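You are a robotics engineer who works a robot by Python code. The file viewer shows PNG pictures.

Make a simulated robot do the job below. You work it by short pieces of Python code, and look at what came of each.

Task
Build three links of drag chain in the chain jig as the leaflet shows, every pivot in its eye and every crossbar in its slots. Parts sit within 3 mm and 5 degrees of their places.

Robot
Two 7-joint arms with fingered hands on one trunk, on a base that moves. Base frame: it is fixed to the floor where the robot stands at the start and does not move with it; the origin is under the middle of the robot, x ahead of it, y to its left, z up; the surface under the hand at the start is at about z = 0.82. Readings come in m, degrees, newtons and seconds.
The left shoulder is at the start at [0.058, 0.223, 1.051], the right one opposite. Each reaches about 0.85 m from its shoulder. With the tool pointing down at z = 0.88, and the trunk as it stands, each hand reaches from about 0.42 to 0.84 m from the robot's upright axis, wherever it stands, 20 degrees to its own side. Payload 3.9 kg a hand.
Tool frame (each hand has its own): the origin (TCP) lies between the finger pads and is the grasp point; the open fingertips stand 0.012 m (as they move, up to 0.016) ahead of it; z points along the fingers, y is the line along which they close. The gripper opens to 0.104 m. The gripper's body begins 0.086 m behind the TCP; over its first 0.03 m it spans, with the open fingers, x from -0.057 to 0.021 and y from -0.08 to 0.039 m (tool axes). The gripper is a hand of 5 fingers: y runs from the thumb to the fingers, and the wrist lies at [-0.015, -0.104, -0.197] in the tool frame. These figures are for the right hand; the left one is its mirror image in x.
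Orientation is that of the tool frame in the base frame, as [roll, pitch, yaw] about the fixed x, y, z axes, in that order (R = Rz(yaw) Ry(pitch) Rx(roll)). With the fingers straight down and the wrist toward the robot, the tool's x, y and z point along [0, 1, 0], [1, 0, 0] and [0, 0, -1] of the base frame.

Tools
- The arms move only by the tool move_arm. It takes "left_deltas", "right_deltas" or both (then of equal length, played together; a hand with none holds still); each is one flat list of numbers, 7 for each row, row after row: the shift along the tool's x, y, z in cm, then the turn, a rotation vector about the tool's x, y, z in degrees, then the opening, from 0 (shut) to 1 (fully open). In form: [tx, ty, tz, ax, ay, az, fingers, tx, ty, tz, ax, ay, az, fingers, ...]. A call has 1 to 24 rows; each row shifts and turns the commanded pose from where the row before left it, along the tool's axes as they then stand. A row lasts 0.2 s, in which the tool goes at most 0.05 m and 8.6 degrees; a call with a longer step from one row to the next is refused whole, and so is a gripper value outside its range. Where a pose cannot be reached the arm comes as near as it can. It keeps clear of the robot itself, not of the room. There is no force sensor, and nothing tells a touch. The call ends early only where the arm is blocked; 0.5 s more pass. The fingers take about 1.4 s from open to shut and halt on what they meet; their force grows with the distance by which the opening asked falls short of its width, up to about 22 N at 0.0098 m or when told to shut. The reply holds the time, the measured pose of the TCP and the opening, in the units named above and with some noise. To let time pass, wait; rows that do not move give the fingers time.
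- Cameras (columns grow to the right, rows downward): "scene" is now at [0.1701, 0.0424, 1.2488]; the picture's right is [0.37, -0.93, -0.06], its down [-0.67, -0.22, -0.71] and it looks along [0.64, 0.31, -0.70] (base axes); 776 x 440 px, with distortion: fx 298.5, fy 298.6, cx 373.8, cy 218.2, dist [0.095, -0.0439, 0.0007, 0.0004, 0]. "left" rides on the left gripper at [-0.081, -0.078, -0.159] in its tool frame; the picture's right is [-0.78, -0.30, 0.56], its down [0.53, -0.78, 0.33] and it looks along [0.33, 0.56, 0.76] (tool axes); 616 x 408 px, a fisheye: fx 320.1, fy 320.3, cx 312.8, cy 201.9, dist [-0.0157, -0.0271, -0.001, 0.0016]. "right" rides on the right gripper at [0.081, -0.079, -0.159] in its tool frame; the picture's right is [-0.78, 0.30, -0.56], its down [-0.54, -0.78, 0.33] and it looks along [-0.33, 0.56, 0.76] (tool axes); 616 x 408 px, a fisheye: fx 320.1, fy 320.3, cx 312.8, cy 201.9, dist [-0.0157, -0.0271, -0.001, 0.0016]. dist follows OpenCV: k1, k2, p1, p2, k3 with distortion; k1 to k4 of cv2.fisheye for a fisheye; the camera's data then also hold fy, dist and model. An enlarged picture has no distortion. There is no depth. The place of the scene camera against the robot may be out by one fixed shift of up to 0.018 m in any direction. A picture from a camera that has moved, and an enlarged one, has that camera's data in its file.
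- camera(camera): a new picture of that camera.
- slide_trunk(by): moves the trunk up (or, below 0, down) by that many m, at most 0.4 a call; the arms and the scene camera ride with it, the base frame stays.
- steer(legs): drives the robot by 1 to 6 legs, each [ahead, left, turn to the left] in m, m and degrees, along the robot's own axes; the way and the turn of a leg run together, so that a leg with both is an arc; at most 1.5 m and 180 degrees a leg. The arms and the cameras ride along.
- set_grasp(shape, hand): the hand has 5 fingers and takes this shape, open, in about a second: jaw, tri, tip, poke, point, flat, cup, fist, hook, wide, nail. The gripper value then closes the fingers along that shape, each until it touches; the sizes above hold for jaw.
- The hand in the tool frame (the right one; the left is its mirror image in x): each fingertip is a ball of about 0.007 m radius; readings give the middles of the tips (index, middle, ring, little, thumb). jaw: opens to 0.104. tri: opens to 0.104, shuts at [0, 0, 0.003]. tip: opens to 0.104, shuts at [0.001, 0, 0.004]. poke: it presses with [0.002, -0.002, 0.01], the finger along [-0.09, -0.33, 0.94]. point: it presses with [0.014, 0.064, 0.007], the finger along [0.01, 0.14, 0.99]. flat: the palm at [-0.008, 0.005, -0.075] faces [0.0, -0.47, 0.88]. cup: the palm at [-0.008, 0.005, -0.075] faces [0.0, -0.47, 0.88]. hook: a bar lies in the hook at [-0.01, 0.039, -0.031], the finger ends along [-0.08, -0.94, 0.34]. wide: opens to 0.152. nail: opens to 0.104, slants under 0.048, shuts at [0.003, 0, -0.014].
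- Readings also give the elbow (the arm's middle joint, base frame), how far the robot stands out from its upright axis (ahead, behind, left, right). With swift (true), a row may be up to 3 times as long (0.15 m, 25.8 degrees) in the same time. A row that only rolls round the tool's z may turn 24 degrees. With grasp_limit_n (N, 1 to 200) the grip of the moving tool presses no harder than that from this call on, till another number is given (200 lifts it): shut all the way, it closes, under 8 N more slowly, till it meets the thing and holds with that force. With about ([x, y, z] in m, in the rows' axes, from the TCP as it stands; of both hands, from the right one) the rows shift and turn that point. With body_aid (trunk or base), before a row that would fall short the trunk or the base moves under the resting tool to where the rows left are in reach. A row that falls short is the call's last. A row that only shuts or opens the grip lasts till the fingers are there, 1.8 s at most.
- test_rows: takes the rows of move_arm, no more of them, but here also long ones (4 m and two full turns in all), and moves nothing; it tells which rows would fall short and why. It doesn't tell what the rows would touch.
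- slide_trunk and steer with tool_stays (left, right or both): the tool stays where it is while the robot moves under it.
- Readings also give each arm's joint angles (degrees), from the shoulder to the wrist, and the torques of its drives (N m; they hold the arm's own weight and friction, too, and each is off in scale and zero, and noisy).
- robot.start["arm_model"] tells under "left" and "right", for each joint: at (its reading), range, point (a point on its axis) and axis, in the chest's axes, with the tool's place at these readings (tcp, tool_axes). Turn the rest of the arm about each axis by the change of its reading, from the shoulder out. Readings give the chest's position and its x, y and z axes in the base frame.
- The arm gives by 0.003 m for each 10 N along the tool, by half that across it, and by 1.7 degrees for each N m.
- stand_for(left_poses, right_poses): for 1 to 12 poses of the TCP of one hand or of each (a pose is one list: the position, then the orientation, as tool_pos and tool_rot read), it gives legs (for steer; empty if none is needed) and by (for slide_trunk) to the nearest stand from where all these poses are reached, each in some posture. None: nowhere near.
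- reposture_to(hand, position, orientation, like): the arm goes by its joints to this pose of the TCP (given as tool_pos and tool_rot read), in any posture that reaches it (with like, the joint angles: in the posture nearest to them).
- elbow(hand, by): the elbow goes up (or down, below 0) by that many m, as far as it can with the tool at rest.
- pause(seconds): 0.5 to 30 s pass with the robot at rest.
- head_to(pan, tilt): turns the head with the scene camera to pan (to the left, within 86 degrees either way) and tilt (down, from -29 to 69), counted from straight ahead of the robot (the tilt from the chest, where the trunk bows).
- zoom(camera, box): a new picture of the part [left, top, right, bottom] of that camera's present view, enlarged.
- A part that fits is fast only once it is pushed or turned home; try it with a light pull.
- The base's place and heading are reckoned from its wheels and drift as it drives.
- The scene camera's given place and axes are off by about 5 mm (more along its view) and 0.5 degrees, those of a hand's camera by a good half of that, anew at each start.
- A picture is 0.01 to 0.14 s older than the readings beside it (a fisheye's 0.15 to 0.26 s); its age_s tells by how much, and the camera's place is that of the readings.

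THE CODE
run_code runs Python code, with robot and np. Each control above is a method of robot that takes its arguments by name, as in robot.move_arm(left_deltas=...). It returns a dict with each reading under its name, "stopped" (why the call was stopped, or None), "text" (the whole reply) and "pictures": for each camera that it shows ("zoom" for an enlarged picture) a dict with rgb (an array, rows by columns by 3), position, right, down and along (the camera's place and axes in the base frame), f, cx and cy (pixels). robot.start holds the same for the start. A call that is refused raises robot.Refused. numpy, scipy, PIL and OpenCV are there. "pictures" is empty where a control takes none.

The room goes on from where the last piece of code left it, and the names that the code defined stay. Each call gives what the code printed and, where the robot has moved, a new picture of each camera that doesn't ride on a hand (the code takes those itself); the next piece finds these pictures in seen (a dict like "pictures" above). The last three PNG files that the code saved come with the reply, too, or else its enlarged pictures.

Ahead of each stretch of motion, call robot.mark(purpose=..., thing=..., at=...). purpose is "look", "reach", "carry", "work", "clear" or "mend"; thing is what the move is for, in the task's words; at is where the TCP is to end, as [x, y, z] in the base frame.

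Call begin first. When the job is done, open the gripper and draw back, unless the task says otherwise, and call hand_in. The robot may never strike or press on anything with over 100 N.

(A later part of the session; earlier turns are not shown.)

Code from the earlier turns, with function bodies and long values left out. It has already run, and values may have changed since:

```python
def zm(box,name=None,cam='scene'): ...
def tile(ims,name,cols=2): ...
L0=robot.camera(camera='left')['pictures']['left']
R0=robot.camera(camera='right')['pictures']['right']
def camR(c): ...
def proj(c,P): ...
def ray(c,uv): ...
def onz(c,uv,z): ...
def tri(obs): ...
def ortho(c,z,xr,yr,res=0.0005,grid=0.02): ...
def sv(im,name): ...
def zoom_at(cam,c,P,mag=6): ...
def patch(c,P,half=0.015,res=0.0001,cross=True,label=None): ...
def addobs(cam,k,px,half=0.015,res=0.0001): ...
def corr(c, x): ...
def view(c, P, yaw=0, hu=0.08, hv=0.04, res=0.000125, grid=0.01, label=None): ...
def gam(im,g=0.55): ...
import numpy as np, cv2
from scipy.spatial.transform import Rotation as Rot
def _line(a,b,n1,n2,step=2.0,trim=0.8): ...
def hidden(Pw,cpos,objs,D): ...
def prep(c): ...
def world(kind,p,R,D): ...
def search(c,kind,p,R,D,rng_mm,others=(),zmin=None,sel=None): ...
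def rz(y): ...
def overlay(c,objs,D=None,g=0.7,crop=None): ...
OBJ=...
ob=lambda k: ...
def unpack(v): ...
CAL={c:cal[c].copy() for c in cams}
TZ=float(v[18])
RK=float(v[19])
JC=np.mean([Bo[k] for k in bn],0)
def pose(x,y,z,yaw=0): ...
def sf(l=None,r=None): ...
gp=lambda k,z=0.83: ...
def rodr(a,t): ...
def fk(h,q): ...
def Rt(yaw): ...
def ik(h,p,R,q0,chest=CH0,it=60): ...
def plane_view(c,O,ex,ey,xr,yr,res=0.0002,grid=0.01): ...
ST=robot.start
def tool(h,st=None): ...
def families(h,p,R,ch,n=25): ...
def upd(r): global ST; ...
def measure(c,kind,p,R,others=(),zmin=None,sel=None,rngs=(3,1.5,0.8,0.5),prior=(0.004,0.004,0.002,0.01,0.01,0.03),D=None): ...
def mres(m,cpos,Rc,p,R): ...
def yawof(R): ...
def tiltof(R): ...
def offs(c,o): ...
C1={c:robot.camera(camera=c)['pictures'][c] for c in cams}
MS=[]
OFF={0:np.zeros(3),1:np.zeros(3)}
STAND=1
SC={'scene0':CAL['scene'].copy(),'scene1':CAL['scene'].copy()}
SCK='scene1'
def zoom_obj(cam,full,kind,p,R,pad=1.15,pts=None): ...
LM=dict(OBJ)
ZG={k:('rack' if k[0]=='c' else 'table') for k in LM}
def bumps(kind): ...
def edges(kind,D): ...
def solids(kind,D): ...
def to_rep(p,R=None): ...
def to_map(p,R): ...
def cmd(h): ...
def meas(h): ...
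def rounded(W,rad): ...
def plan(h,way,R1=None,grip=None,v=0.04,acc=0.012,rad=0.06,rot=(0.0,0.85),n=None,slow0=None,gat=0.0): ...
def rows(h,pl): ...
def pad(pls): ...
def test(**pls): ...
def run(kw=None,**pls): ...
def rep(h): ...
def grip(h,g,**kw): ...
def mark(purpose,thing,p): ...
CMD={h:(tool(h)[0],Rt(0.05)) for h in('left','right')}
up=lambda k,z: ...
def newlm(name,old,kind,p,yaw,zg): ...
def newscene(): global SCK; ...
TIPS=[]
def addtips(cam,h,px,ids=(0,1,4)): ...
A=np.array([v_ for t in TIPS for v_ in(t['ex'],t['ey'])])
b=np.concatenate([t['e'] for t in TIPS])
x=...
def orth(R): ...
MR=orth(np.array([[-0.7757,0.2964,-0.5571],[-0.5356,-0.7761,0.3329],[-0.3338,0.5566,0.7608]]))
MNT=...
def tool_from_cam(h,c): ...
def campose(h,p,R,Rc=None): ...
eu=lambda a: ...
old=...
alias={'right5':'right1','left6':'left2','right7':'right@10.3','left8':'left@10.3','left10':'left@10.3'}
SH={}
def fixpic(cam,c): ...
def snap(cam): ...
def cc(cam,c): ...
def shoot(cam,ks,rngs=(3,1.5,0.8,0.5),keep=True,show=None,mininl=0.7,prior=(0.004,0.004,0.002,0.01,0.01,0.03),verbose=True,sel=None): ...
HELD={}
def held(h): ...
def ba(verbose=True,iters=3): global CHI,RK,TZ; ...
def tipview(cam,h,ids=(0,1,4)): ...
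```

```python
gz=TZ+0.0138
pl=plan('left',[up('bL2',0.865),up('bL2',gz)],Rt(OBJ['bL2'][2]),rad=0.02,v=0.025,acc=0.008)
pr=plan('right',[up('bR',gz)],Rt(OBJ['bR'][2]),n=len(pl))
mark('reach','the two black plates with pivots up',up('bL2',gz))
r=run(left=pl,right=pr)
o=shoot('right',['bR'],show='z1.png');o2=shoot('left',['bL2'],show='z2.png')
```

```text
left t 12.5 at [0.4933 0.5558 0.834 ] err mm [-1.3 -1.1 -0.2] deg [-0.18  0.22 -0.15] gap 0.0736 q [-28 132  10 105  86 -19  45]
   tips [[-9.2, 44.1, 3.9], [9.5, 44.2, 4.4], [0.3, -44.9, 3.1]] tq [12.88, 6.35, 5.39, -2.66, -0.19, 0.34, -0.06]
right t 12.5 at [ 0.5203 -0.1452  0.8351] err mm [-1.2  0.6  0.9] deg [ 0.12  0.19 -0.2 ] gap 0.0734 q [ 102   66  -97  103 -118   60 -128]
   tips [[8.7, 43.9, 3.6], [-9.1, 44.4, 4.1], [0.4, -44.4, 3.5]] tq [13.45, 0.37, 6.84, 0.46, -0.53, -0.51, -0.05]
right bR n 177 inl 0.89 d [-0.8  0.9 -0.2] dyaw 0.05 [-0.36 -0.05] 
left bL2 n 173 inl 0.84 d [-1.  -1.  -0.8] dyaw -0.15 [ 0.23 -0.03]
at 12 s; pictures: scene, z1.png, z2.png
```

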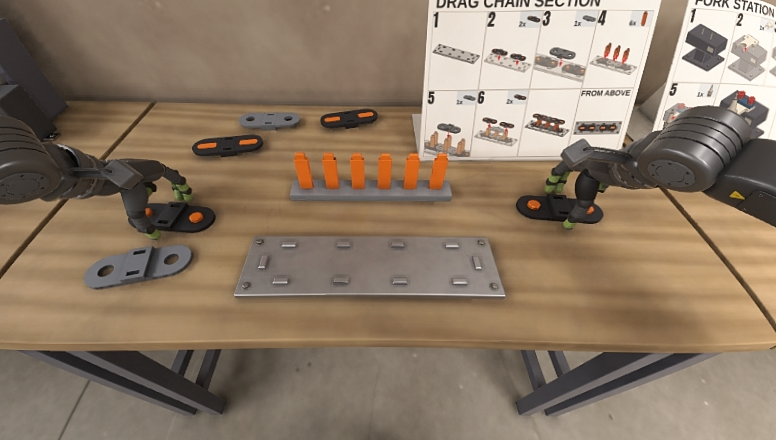

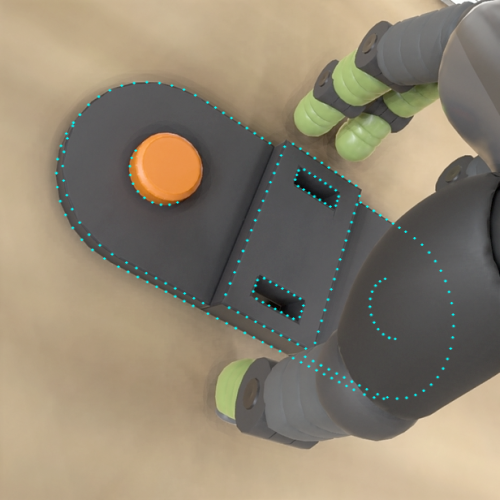

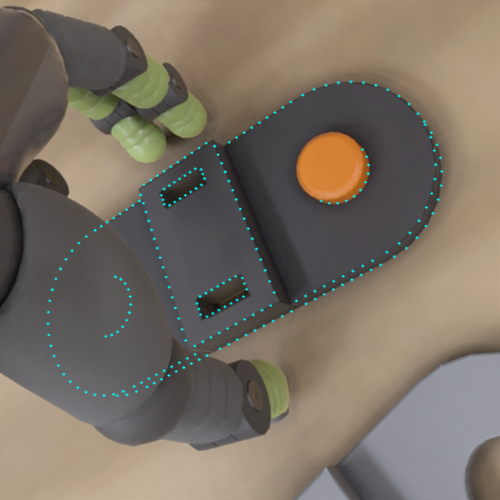

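```python
WCMD=[0.7]
def est(h):
    p,R=tool(h);q=CMD[h][0]
    return (WCMD[0]*q+(1-WCMD[0])*p if np.linalg.norm(p-q)<0.003 else p),R
def fixpic(cam,c):
    if cam!='scene' and not c.get('fixed'):
        c['position'],R=campose(cam,*est(cam),camR(c));c['right'],c['down'],c['along']=R;c['fixed']=cam+'@%s'%ST['t']
    return c
def meas(h): return to_map(*est(h))
o=shoot('right',['bR']);o2=shoot('left',['bL2']);ba()
def take(h,k):
    kind,p,R=ob(k);q,Q=meas(h);HELD[h]=[kind,Q.T@(p-q),Q.T@R];OBJ.pop(k)
def look_held(h,rngs=(3,1.5,0.8,0.5),prior=(0.003,0.003,0.002,0.05,0.05,0.05),show=None,sel=None):
    """pose of the held part in the tool frame, from the hand's own camera"""
    full=snap(h);kind,p,R=held(h);z=zoom_obj(h,full,kind,p,R);prep(z)
    # the camera in the tool frame is fixed: work there
    c=dict(z);c['position']=MNT[h][0];c['right'],c['down'],c['along']=MNT[h][1];c=corr(c,CAL[h])
    m=measure(c,*HELD[h],rngs=rngs,prior=prior,sel=sel);q,Q=m['fit'];HELD[h]=[kind,q,Q]
    Q0=Rt(0).T
    print(h,'held',kind,'n',m['n'],'inl %.2f'%m['inl'],'in tool mm',(q*1000).round(2),'rot (base axes at yaw 0)',np.degrees(Rot.from_matrix(Rt(0)@Q).as_rotvec()).round(2))
    im=overlay(c,[(kind,q,Q)])
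    if show: sv(im,show)
    return im
take('right','bR');take('left','bL2');print(HELD)
r=run(left=[(*CMD['left'],0.45)],right=[(*CMD['right'],0.45)])
tile([look_held('left'),look_held('right')],'z1.png')
```

```text
right bR n 179 inl 0.90 d [-0.   0.5 -0.8] dyaw 0.04 [-0.36 -0.04] 
left bL2 n 173 inl 0.84 d [-0.1 -0.2 -0.5] dyaw -0.10 [ 0.27 -0.14] 
chi2 med/max 1.5 18.0 [] TZ 0.8202 RK 0.8363 off 1 [-0.02 -3.88] -0.158
  cal {'left': ([-2.1, 0.1, -1.7], [0.11, -0.34, 0.09]), 'right': ([0.5, 1.4, -2.4], [0.17, -0.16, 0.17])}
{'right': ['bu', array([-0.0001,  0.0004,  0.0142]), array([[ 0.0034,  1.    ,  0.0017],
       [ 1.    , -0.0034, -0.0035],
       [-0.0035,  0.0018, -1.    ]])], 'left': ['bu', array([0.0005, 0.0004, 0.0139]), array([[ 0.0018,  1.    , -0.0035],
       [ 1.    , -0.0018, -0.0035],
       [-0.0035, -0.0035, -1.    ]])]}
left t 13.8 at [0.4942 0.5566 0.8342] err mm [-1.3 -0.9 -0.1] deg [-0.18  0.22 -0.15] gap 0.05 q [-28 132  10 105  86 -19  45]
   tips [[-9.5, 33.0, 4.3], [9.4, 33.3, 4.5], [-0.1, -33.2, 3.0]] tq [12.28, 6.16, 5.46, -2.69, -0.09, 0.38, -0.07]
right t 13.8 at [ 0.5211 -0.1457  0.8344] err mm [-1.4  0.5  0.6] deg [ 0.12  0.19 -0.2 ] gap 0.0502 q [ 102   66  -97  103 -118   60 -128]
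   tips [[9.0, 32.4, 3.5], [-8.5, 32.8, 3.7], [0.4, -33.6, 3.2]] tq [14.01, -0.53, 7.11, 0.02, -0.34, -0.49, -0.06]
left held bu n 152 inl 0.79 in tool mm [ 0.41  0.31 13.98] rot (base axes at yaw 0) [ 0.5  -0.    0.05]
right held bu n 155 inl 0.92 in tool mm [ 0.33  0.87 14.15] rot (base axes at yaw 0) [-0.2  -0.64  0.31]
at 14 s; pictures: scene, z1.png
```

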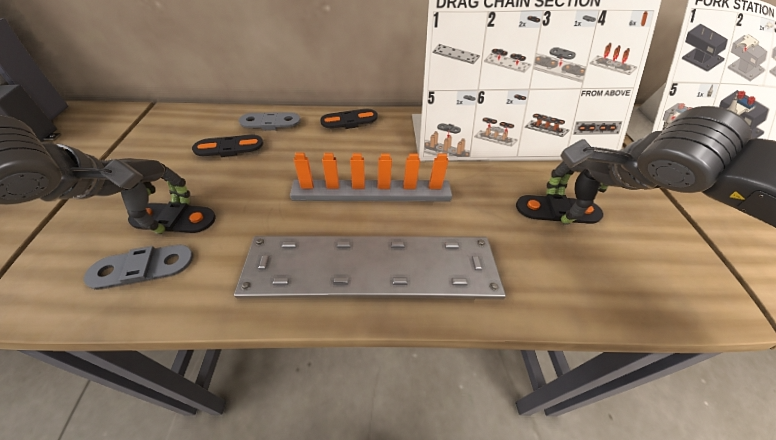

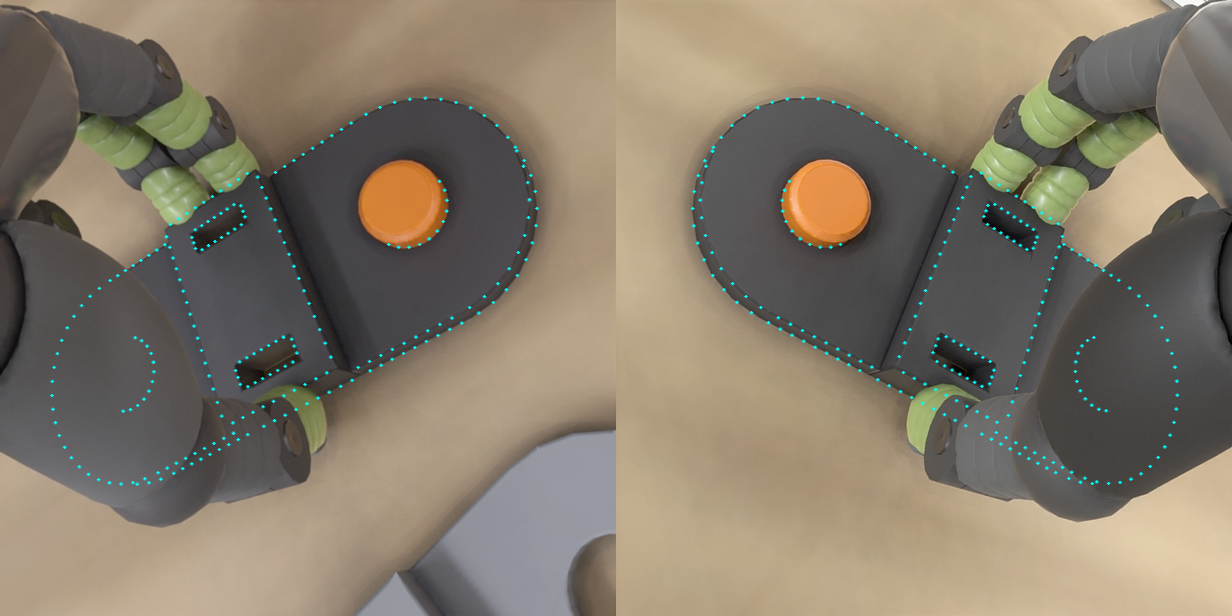

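```python
def tool_for(h,p,R):
    kind,q,Q=HELD[h];Rt_=R@Q.T;return np.asarray(p)-Rt_@q,Rt_
tp,tR=tool_for('right',OBJ['jr'][1]+[0,0,0.011],rz(OBJ['jr'][2]));tR=Rt(OBJ['jr'][2]-0.2)
p0=cmd('right')[0]
pr=plan('right',[np.r_[p0[:2],0.885],np.r_[tp[:2],0.885],tp],tR,rad=[0.035,0.025],v=0.035,rot=(0.15,0.85));test(right=pr)
mark('carry','black plate with pivots up, to the right seat of the chain jig',tp)
r=run(right=pr)
a=look_held('right');o=shoot('right',['jr','jl','c5','c4'],rngs=(1.5,1,0.6),show='z2.png',mininl=0.6)
print(held('right')[1]-OBJ['jr'][1],yawof(held('right')[2]),tiltof(held('right')[2]))
sv(a,'z1.png')
```

```text
{'right': 13} every row is in reach
right fingertips at the last pose, as now bent (base frame): [[0.426, 0.122, 0.855], [0.426, 0.105, 0.855], [0.386, 0.088, 0.919], [0.385, 0.077, 0.925], [0.36, 0.113, 0.856]]
right t 17.6 at [0.3932 0.1098 0.8581] err mm [-0.6 -2.6  0.2] deg [-0.2   0.1  -0.04] gap 0.0505 q [ 106   37  -96  130 -124   88  -85]
   tips [[7.7, 33.3, 3.9], [-8.7, 32.8, 3.6], [0.4, -33.6, 3.2]] tq [13.86, 0.39, 5.83, 0.45, -0.79, -0.04, -0.04]
right held bu n 159 inl 0.84 in tool mm [ 0.34  0.94 15.37] rot (base axes at yaw 0) [ 0.23 -1.27 -0.05]
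right jr n 48 inl 0.85 d [ 0. -0. -0.] dyaw 0.23 [ 0.04 -0.03] 
right jl n 127 inl 0.67 d [ 0.  -0.4  0.5] dyaw -0.18 [-0.31  0.84] 
right c5 n 88 inl 0.92 d [-0.6 -0.5 -0.3] dyaw 0.21 [-0.25  0.13] 
right c4 n 55 inl 0.89 d [-2.4 -0.5  0.3] dyaw -0.17 [0.08 0.18] 
[ 0.     -0.0009  0.0099] -0.10701527895013029 [-1.17 -0.03]
at 18 s; pictures: scene, z2.png, z1.png
```

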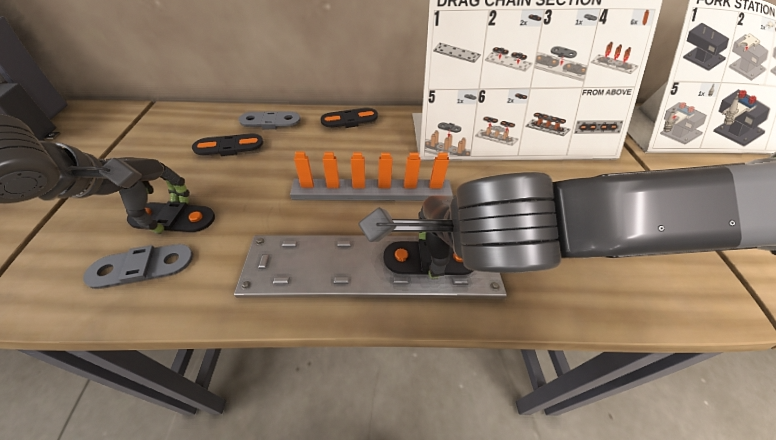

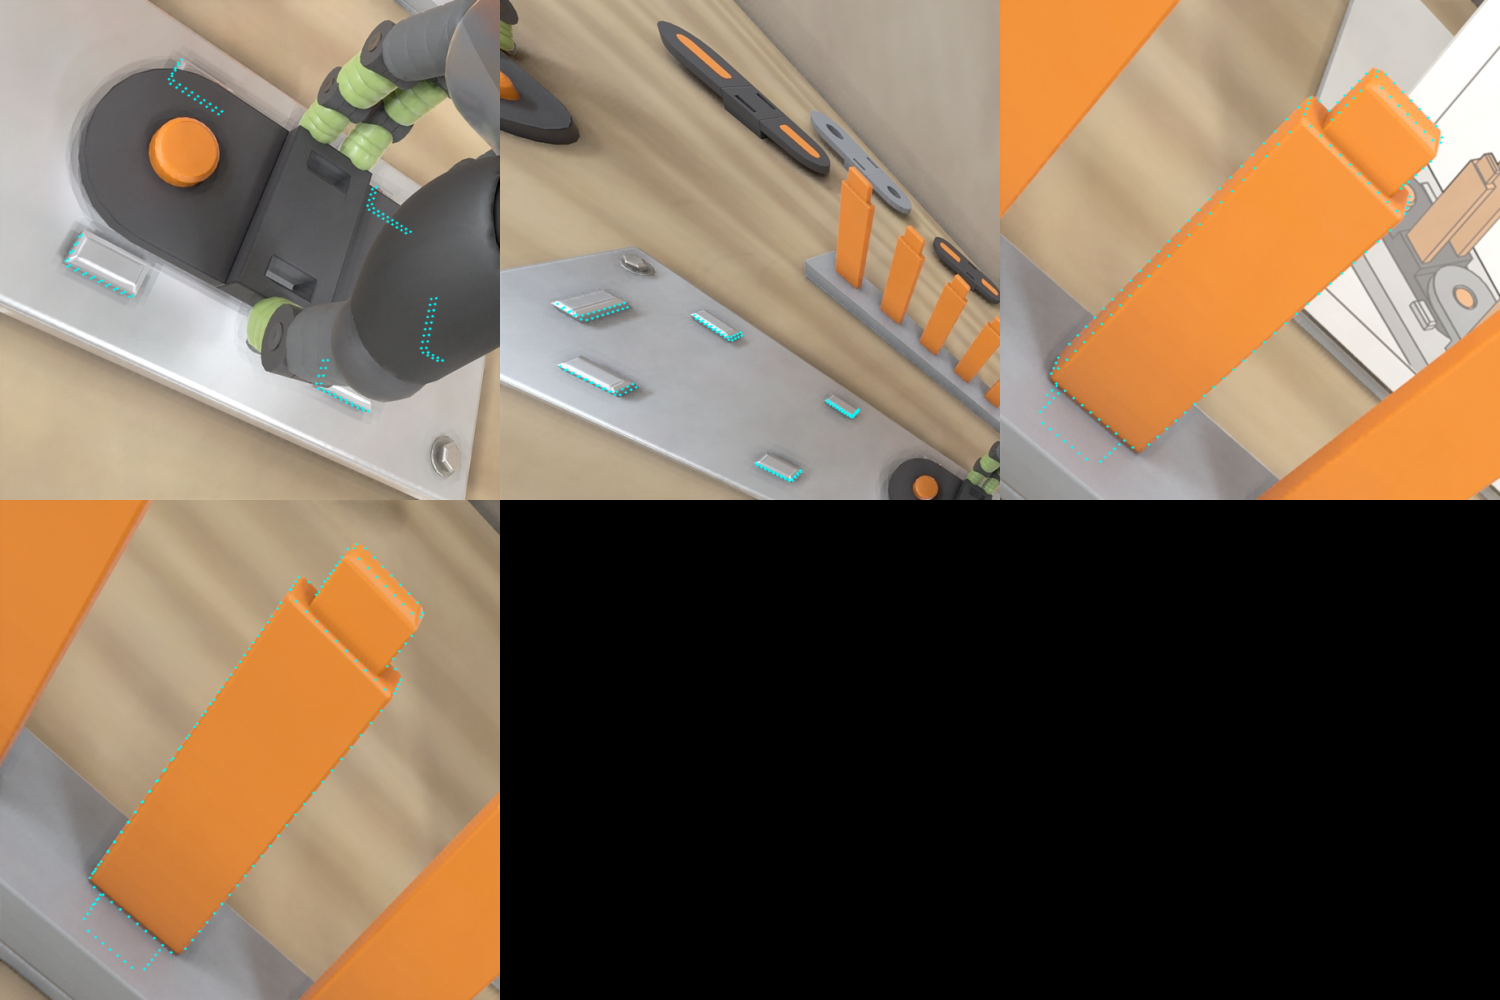

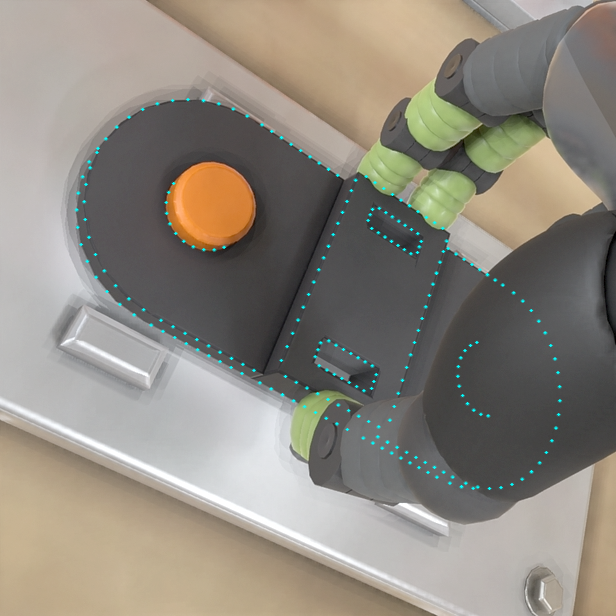

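```python
MS[:]=[m for m in MS if not(m['obj'] in('jl','jr') and m['shot'].startswith('right@17'))]
p0=cmd('right')[0];tp=p0+[0,0.0007,-0.0112]
pr=plan('right',[p0+[0,0.0007,-0.003],tp],v=0.004,acc=0.003,rad=0.002)
mark('carry','black plate with pivots up, into the right seat',tp)
r=run(right=pr);a=look_held('right')
print(held('right')[1]-OBJ['jr'][1],yawof(held('right')[2]),tiltof(held('right')[2]));sv(a,'z1.png')
```

```text
right t 18.8 at [0.3927 0.1096 0.8495] err mm [-0.7 -1.6  2.6] deg [-0.2  -0.1  -0.04] gap 0.0504 q [ 105   37  -96  130 -126   88  -85]
   tips [[9.2, 32.9, 4.0], [-8.7, 32.8, 3.6], [0.3, -34.0, 2.8]] tq [12.29, -0.47, 4.13, -0.11, -0.4, 0.1, -0.08]
right held bu n 157 inl 0.77 in tool mm [ 0.02  0.88 15.2 ] rot (base axes at yaw 0) [-1.27 -1.09  0.5 ]
[-0.0005 -0.0013  0.0014] 0.46073598502204854 [-1.19  1.47]
at 19 s; pictures: scene, z1.png
```

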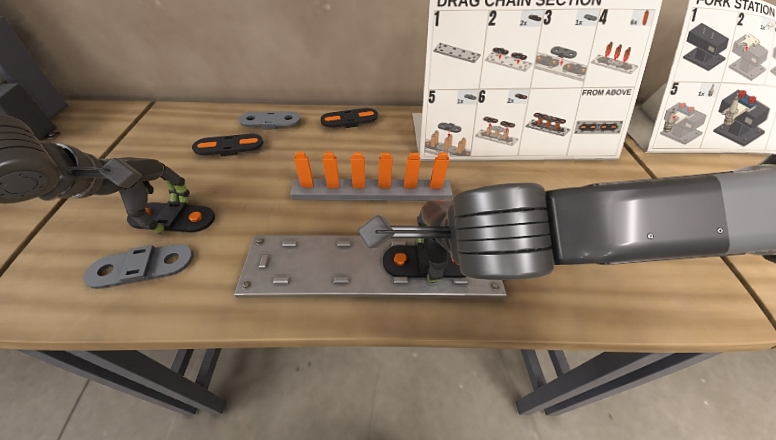

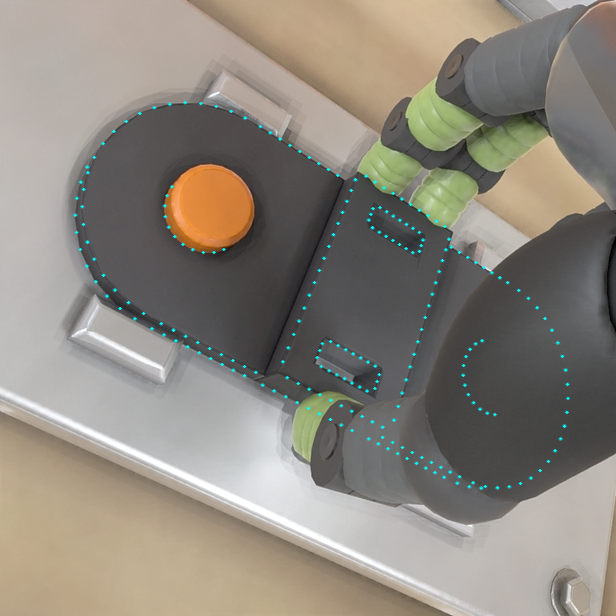

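```python
def topview(cam,P,hu,hv,res=0.0002,yaw=0,label=None,g=0.7):
    full=snap(cam);P=np.asarray(P,float)
    z=zoom_obj(cam,full,None,None,None,1.02,pts=[P+[a*hv,b*hu,0] for a in(1,-1) for b in(1,-1)])
    return gam(view(cc(cam,z),P,yaw,hu,hv,res,label=label),g)
a=topview('right',OBJ['jr'][1]+[0,0.02,0.0],0.08,0.05,0.000125);sv(a,'z1.png')
z=zm([370,235,520,305]);sv(z['rgb'],'z2.png')
o=shoot('right',['c5','c6','c4','c3'],keep=False)
```

```text
right c5 n 88 inl 0.93 d [-1.8 -0.2  0.6] dyaw -0.49 [ 0.54 -0.13] 
right c6 n 87 inl 0.87 d [-1.  -0.4  0. ] dyaw 0.76 [ 0.56 -0.31] 
right c4 n 54 inl 0.98 d [-2.6 -0.5  1.3] dyaw -0.22 [0.13 0.1 ]
at 19 s; pictures: z1.png, z2.png
```

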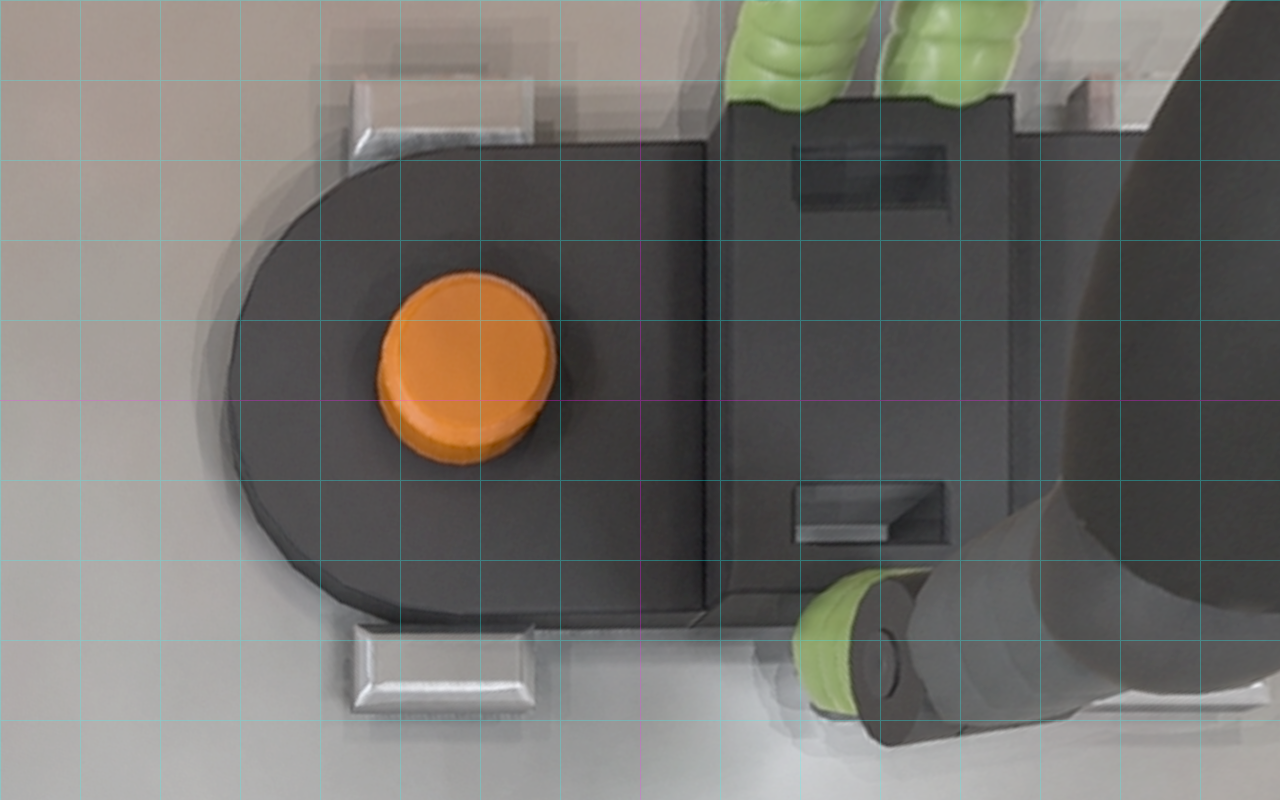

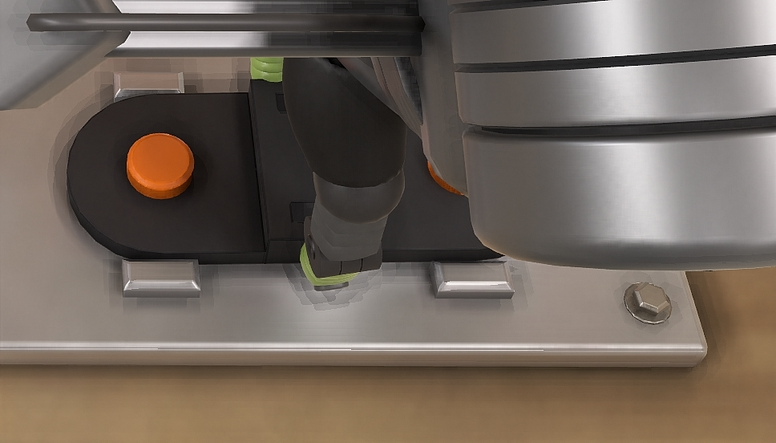

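```python
p0=cmd('right')[0];tp=p0+[0.0003,0.0013,0]
mark('carry','black plate with pivots up, into the right seat',tp)
r=run(right=plan('right',[tp],n=2));a=look_held('right')
print(held('right')[1]-OBJ['jr'][1],yawof(held('right')[2]),tiltof(held('right')[2]));sv(a,'z1.png')
sv(topview('right',OBJ['jr'][1]+[0,0.02,0.0],0.08,0.05,0.000125),'z2.png')
```

```text
right t 19.5 at [0.3939 0.1119 0.8474] err mm [ 0.7 -2.2  1.8] deg [-0.2  -0.   -0.14] gap 0.0502 q [ 105   36  -97  130 -126   88  -85]
   tips [[9.2, 32.9, 4.0], [-8.7, 32.8, 3.6], [0.3, -34.0, 2.8]] tq [13.94, -0.49, 5.56, -0.14, -0.56, -0.06, -0.07]
right held bu n 161 inl 0.80 in tool mm [ 0.36  0.77 15.58] rot (base axes at yaw 0) [ 0.53 -1.13  0.54]
[ 0.0006  0.0013 -0.0011] 0.3760976550134267 [-1.12 -0.33]
at 20 s; pictures: scene, z1.png, z2.png
```

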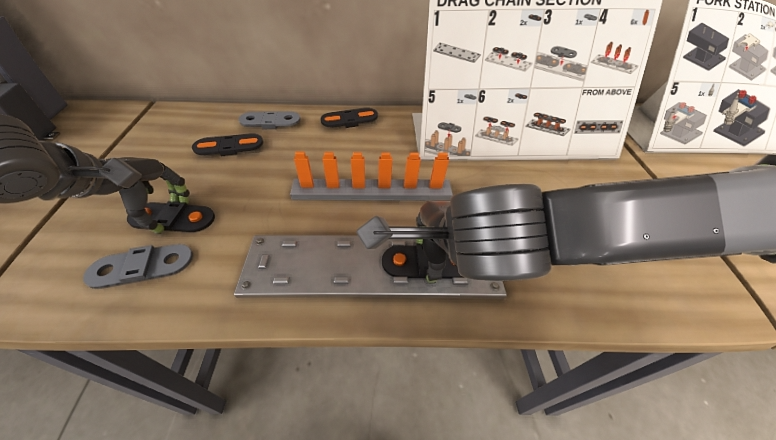

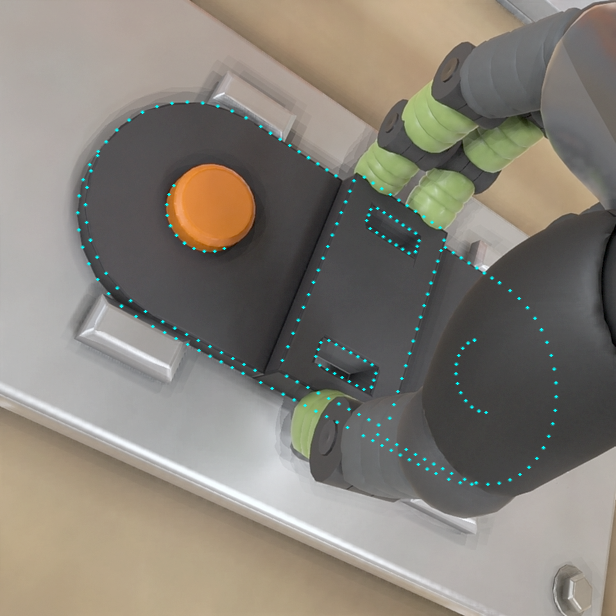

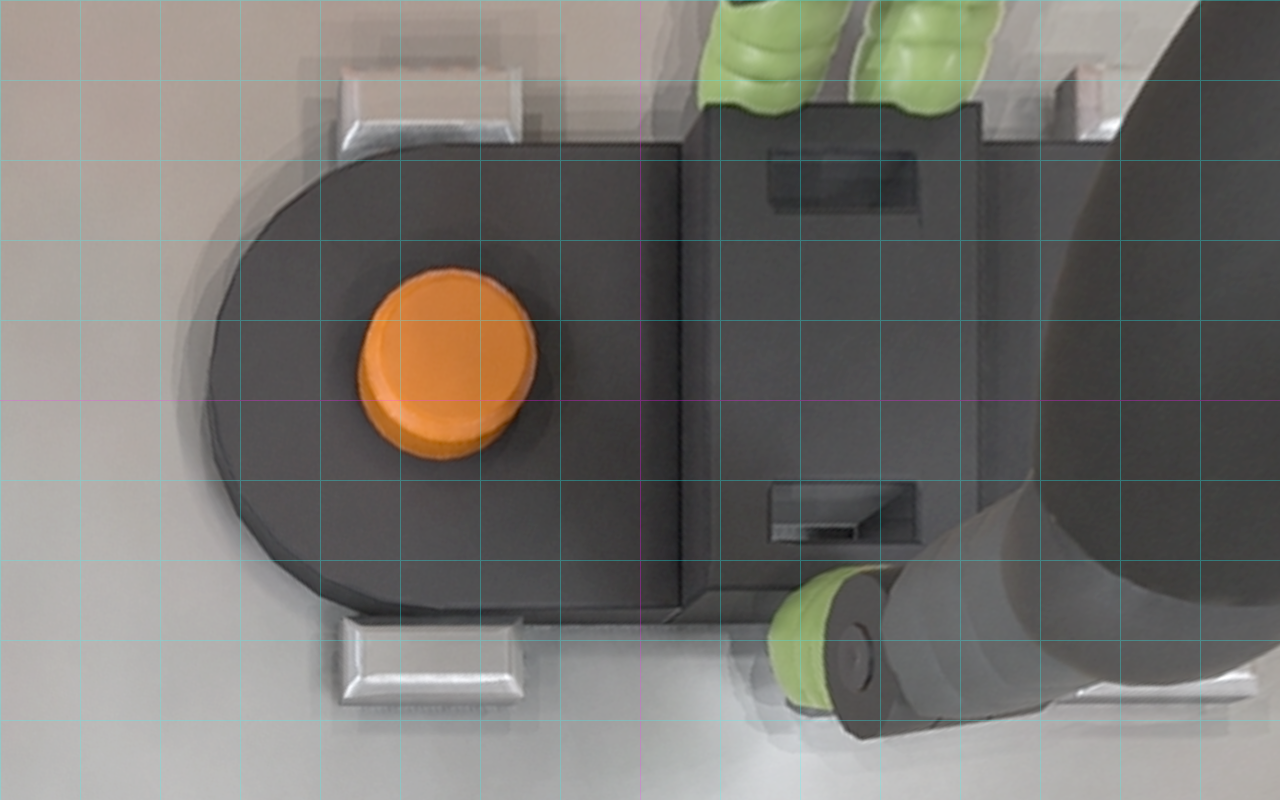

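```python
def put(h,name,zg,p=None,yaw=None):
    kind,q,R=held(h);HELD.pop(h);newlm(name,None,kind,q if p is None else p,yawof(R) if yaw is None else yaw,zg)
p0=cmd('right')[0];park=np.array([0.40,-0.07,0.96])
mark('clear','black plate in the right seat',park)
r=grip('right',0.66);put('right','BR','jig',OBJ['jr'][1],OBJ['jr'][2])
pr=plan('right',[p0+[0,0,0.06],park],Rt(0),rad=0.04,rot=(0.3,1.0));r=run(right=pr)
newscene();o=shoot('scene',['BR','gU','gD','sL','sR','c1','c3','c5','c6'],show='z1.png');o=shoot('right',['BR','c6','c5']);ba()
print(OBJ['BR'],OBJ['jr'],OBJ['jl'])
a=look_held('left')
tp,tR=tool_for('left',OBJ['jl'][1]+[0,0,0.012],rz(OBJ['jl'][2]));tR=Rt(OBJ['jl'][2])
p0=cmd('left')[0]
pl=plan('left',[np.r_[p0[:2],0.885],np.r_[tp[:2],0.885],tp],tR,rad=[0.03,0.025],v=0.035,rot=(0.15,0.85));test(left=pl)
```

```text
right t 21.1 at [0.3939 0.1119 0.8475] err mm [ 0.5 -2.   2. ] deg [-0.2  -0.   -0.04] gap 0.0705 q [ 105   36  -96  130 -126   88  -85]
   tips [[8.7, 41.6, 3.8], [-8.5, 42.0, 3.8], [-1.1, -43.4, 3.5]] tq [14.15, 0.18, 5.68, 0.01, -0.68, 0.0, -0.04]
right t 24.3 at [ 0.3996 -0.0704  0.9604] err mm [-1.5 -1.5  1.3] deg [-0.1  -0.   -0.16] gap 0.0705 q [ 118   71  -86  128 -104   83 -122]
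   tips [[8.7, 41.6, 3.8], [-8.2, 41.0, 4.4], [0.4, -42.5, 3.0]] tq [9.95, -3.02, 5.57, -1.49, -0.65, -0.3, -0.01]
scene BR n 226 inl 0.93 d [-0.3  0.6 -1. ] dyaw -0.17 [0.02 0.18] 
scene gU n 264 inl 0.95 d [-0.9 -1.1  0.5] dyaw -0.05 [-0.12  0.13] 
scene gD n 233 inl 0.91 d [-0.4 -0.1 -0.8] dyaw -0.11 [-0.12  0.06] 
scene sL n 183 inl 0.93 d [-0.4 -0.1 -0.9] dyaw 0.01 [0.09 0.07] 
scene sR n 183 inl 0.87 d [ 0.8  0.2 -1.6] dyaw 0.06 [ 0.01 -0.06] 
scene c1 n 74 inl 0.99 d [-0.7 -0.1 -0.4] dyaw 0.50 [ 0.09 -0.02] 
scene c3 n 55 inl 0.96 d [-1.   0.2 -0. ] dyaw 0.24 [ 0.03 -0.15] 
scene c5 n 88 inl 1.00 d [-1.2  0.3  0.2] dyaw 0.09 [-0.08  0.04] 
scene c6 n 74 inl 1.00 d [ 0.   0.2 -0.8] dyaw -0.36 [ 0.07 -0.01] 
right BR n 228 inl 0.89 d [-0.1  1.9 -0.7] dyaw -0.05 [-0.35  0.18] 
right c6 n 88 inl 0.98 d [-0.6  1.   0.5] dyaw -0.12 [-0.24 -0.05] 
right c5 n 73 inl 0.99 d [ 0.7  1.5 -0.8] dyaw -0.03 [0.08 0.06] 
chi2 med/max 1.5 18.2 [] TZ 0.8202 RK 0.8363 off 1 [ 0.   -4.01] -0.156
  cal {'left': ([-2.1, 0.1, -1.8], [0.1, -0.34, 0.09]), 'right': ([0.7, 1.4, -2.4], [0.19, -0.17, 0.18])}
['bu', array([0.3937, 0.1114, 0.8329]), 0.09236933569492058] ['jr', array([0.3941, 0.1109, 0.8329]), 0.18076206411881388] ['jl', array([0.3941, 0.2912, 0.8329]), 0.17568067575206794]
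left held bu n 150 inl 0.77 in tool mm [ 0.06 -0.93 14.24] rot (base axes at yaw 0) [0.51 0.14 0.23]
{'left': 13} every row is in reach
left fingertips at the last pose, as now bent (base frame): [[0.428, 0.285, 0.855], [0.428, 0.303, 0.856], [0.391, 0.319, 0.925], [0.389, 0.331, 0.93], [0.361, 0.294, 0.857]]
at 24 s; pictures: scene, z1.png
```

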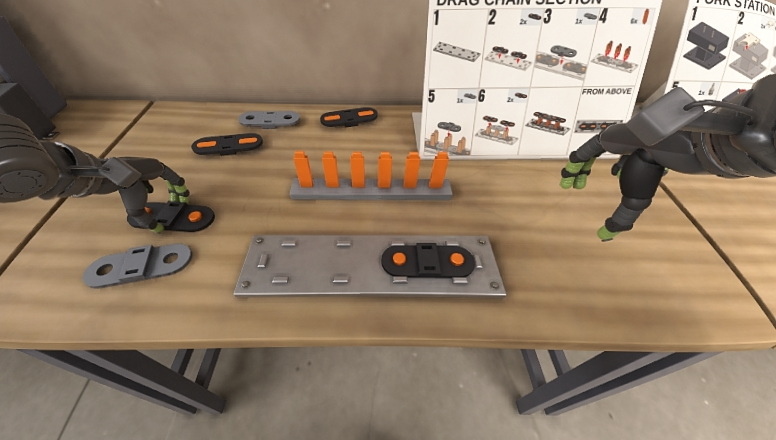

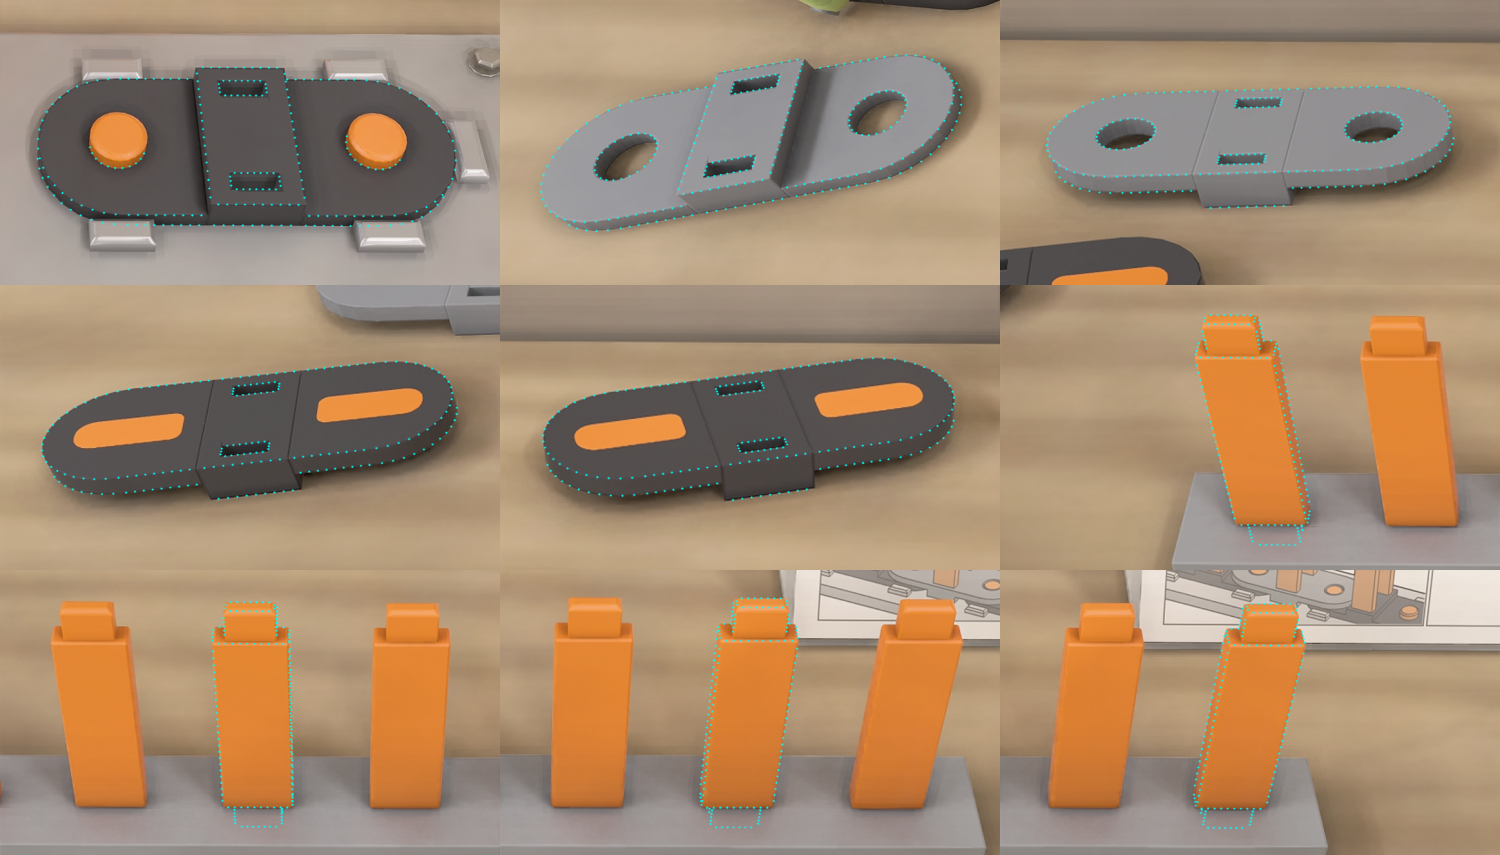

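```python
import re
WCMD[0]=0.5
def vis(h):
    """tool pose in the map from the last solved picture of its camera"""
    p,R=est(h);pos,Rc=campose(h,p,R,camR(robot.camera(camera=h)['pictures'][h]));c=dict(position=pos,right=Rc[0],down=Rc[1],along=Rc[2])
    c=corr(c,CAL[h]+SH.get(h+'@%s'%ST['t'],0))
    m=dict(position=MNT[h][0],right=MNT[h][1][0],down=MNT[h][1][1],along=MNT[h][1][2]);m=corr(m,CAL[h])
    Rt_=camR(c).T@camR(m);return to_map(c['position']-Rt_@m['position'],Rt_)
def held(h):
    p,R=vis(h);kind,q,Q=HELD[h];return kind,p+R@q,R@Q
SHS=[0.0009,0.07]
_c=ba.__code__
ba.__code__=_c.replace(co_consts=tuple(x.replace(co_consts=tuple(0.0009 if y==0.0004 else y for y in x.co_consts)) if hasattr(x,'co_consts') else x for x in _c.co_consts))
mark('carry','black plate with pivots up, to the left seat of the chain jig',tp)
r=run(left=pl)
a=look_held('left',show='z1.png');o=shoot('left',['BR','c1','c2','c3'],show='z2.png');ba()
def report(h,p,yaw):
    kind,q,R=held(h);print('held - target mm',((q-p)*1000).round(2),'dyaw %.2f'%(yawof(R)-yaw),'tilt',tiltof(R),'| vis-cmd',((vis(h)[0]-cmd(h)[0])*1000).round(1));return q-p
tgt=OBJ['BR'][1]+[-0.0003,0.18,0];report('left',tgt,0.15);print(tgt,OBJ['jl'][1])
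```

```text
left t 27.5 at [0.3946 0.2882 0.8594] err mm [-0.4 -3.1  0.2] deg [-0.1   0.1  -0.33] gap 0.0505 q [-54 146  63 130  61 -71 103]
   tips [[-8.1, 33.5, 3.8], [8.1, 33.5, 3.9], [0.1, -33.0, 3.4]] tq [13.95, -0.46, 6.03, -1.35, -0.76, -0.19, -0.05]
left held bu n 154 inl 0.82 in tool mm [-0.17 -0.59 14.45] rot (base axes at yaw 0) [-0.77 -0.28 -0.11]
left BR n 228 inl 0.95 d [ 0.3 -0.8 -1.3] dyaw -0.11 [0.19 0.11] 
left c1 n 87 inl 0.95 d [-0.9 -1.1 -0.1] dyaw -1.17 [0.86 0.3 ] 
left c2 n 88 inl 0.92 d [-1.4 -1.2  0.1] dyaw -0.11 [0.56 0.02] 
left c3 n 55 inl 0.96 d [-2.3 -1.   0.7] dyaw -0.28 [ 0.12 -0.22] 
chi2 med/max 1.6 17.3 [] TZ 0.8203 RK 0.8363 off 1 [-0.04 -4.03] -0.131
  cal {'left': ([-2.3, 0.4, -1.6], [0.15, -0.33, 0.07]), 'right': ([0.6, 1.5, -2.4], [0.18, -0.18, 0.2])}
held - target mm [ 0.17 -2.95 12.85] dyaw -0.29 tilt [-0.18  0.9 ] | vis-cmd [-0.5 -2.5  0.9]
[0.3936 0.2915 0.8327] [0.3942 0.2913 0.8327]
at 27 s; pictures: scene, z1.png, z2.png
```

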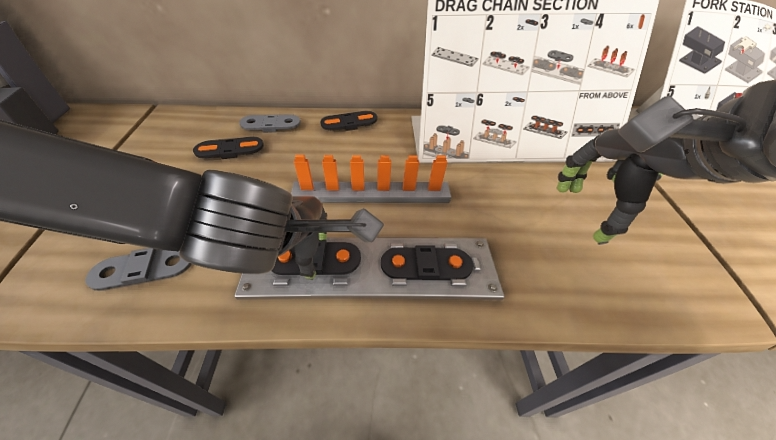

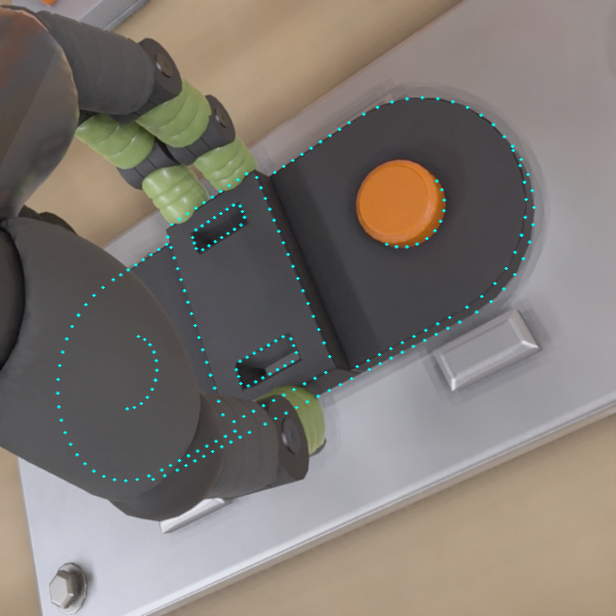

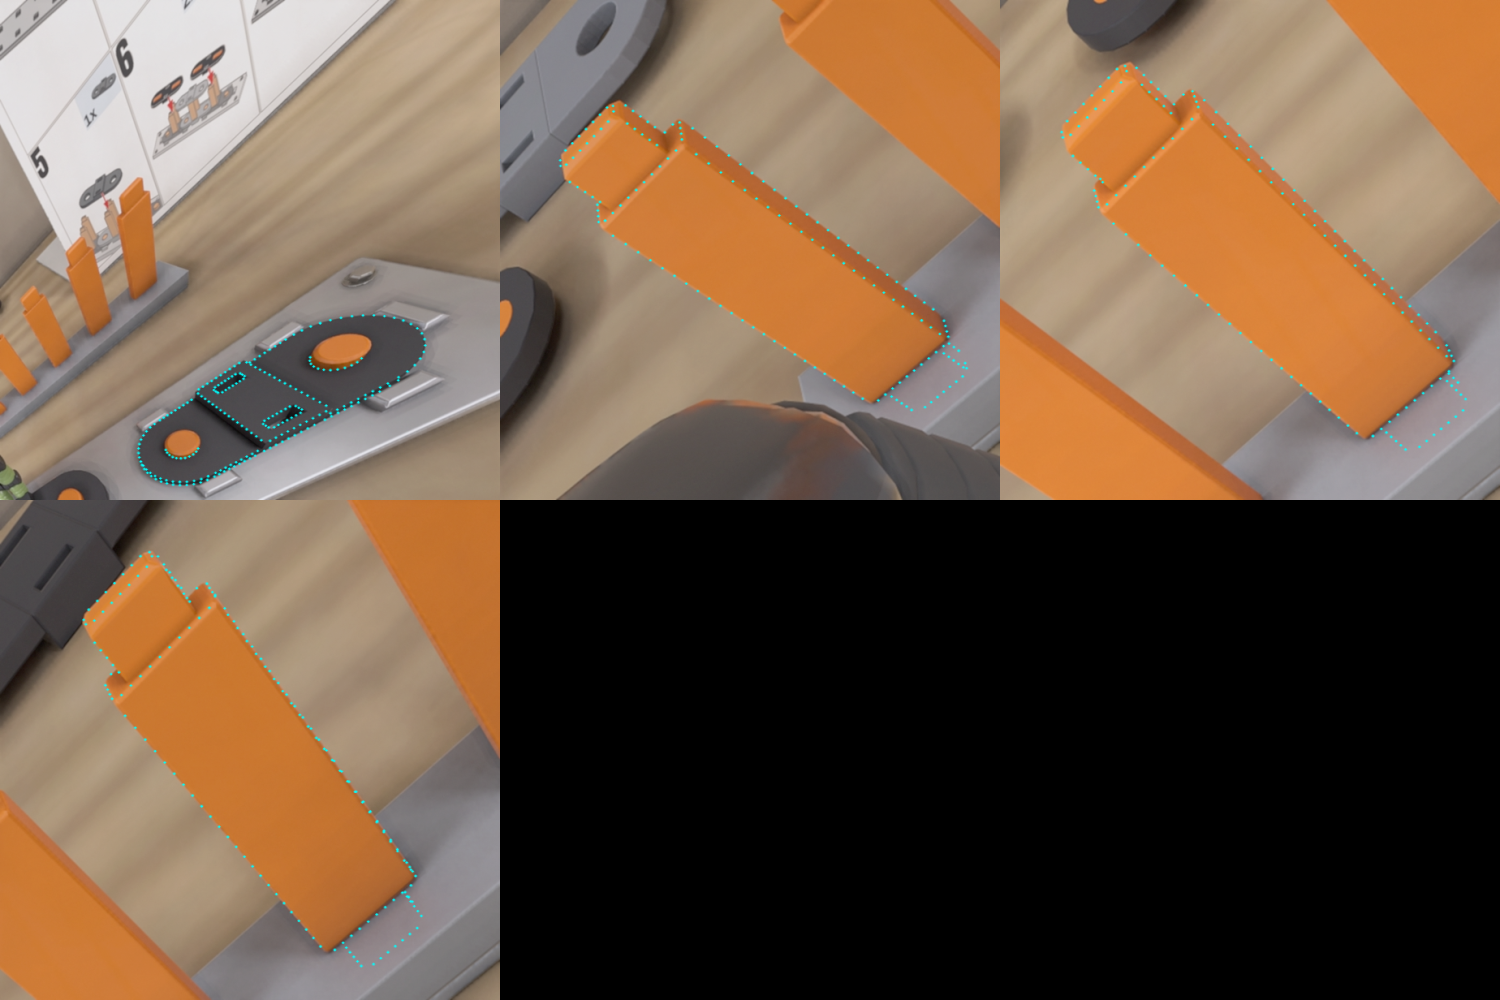

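```python
p0=cmd('left')[0];d=np.array([0.0,0.0025,-0.0137]);tp=p0+d
pl=plan('left',[p0+[d[0],d[1],-0.003],tp],Rot.from_rotvec([0.5,0,0.25],degrees=True).as_matrix()@cmd('left')[1],v=0.004,acc=0.003,rad=0.002,rot=(0,0.5))
mark('carry','black plate with pivots up, into the left seat',tp)
r=run(left=pl);a=look_held('left');o=shoot('left',['BR','c1','c2','c3']);ba(False);report('left',tgt,0.15)
sv(topview('left',OBJ['jl'][1]+[0,-0.02,0.0],0.08,0.05,0.000125),'z2.png')
```

```text
left t 29.0 at [0.3941 0.2909 0.8489] err mm [-0.8 -2.9  3.4] deg [-0.    0.3  -0.18] gap 0.0507 q [-55 147  61 130  59 -71 104]
   tips [[-8.1, 33.5, 3.8], [8.2, 33.4, 3.8], [0.1, -33.0, 3.4]] tq [12.32, 0.03, 4.87, -1.27, -0.54, -0.35, -0.07]
left held bu n 153 inl 0.80 in tool mm [ 0.32 -0.63 13.89] rot (base axes at yaw 0) [ 1.28 -0.43  0.16]
left BR n 223 inl 0.95 d [-0.6 -1.2 -0.5] dyaw -0.06 [0.19 0.14] 
left c1 n 87 inl 0.92 d [-1.5 -1.3  0.2] dyaw -1.08 [0.84 0.31] 
left c2 n 88 inl 0.88 d [-2.1 -1.4  0.4] dyaw -0.11 [0.59 0.07] 
left c3 n 55 inl 0.96 d [-2.8 -1.2  1. ] dyaw -0.28 [ 0.13 -0.12] 
held - target mm [0.55 0.77 2.38] dyaw 0.36 tilt [-0.16 -1.77] | vis-cmd [-0.1 -2.   3.5]
at 29 s; pictures: scene, z2.png
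```

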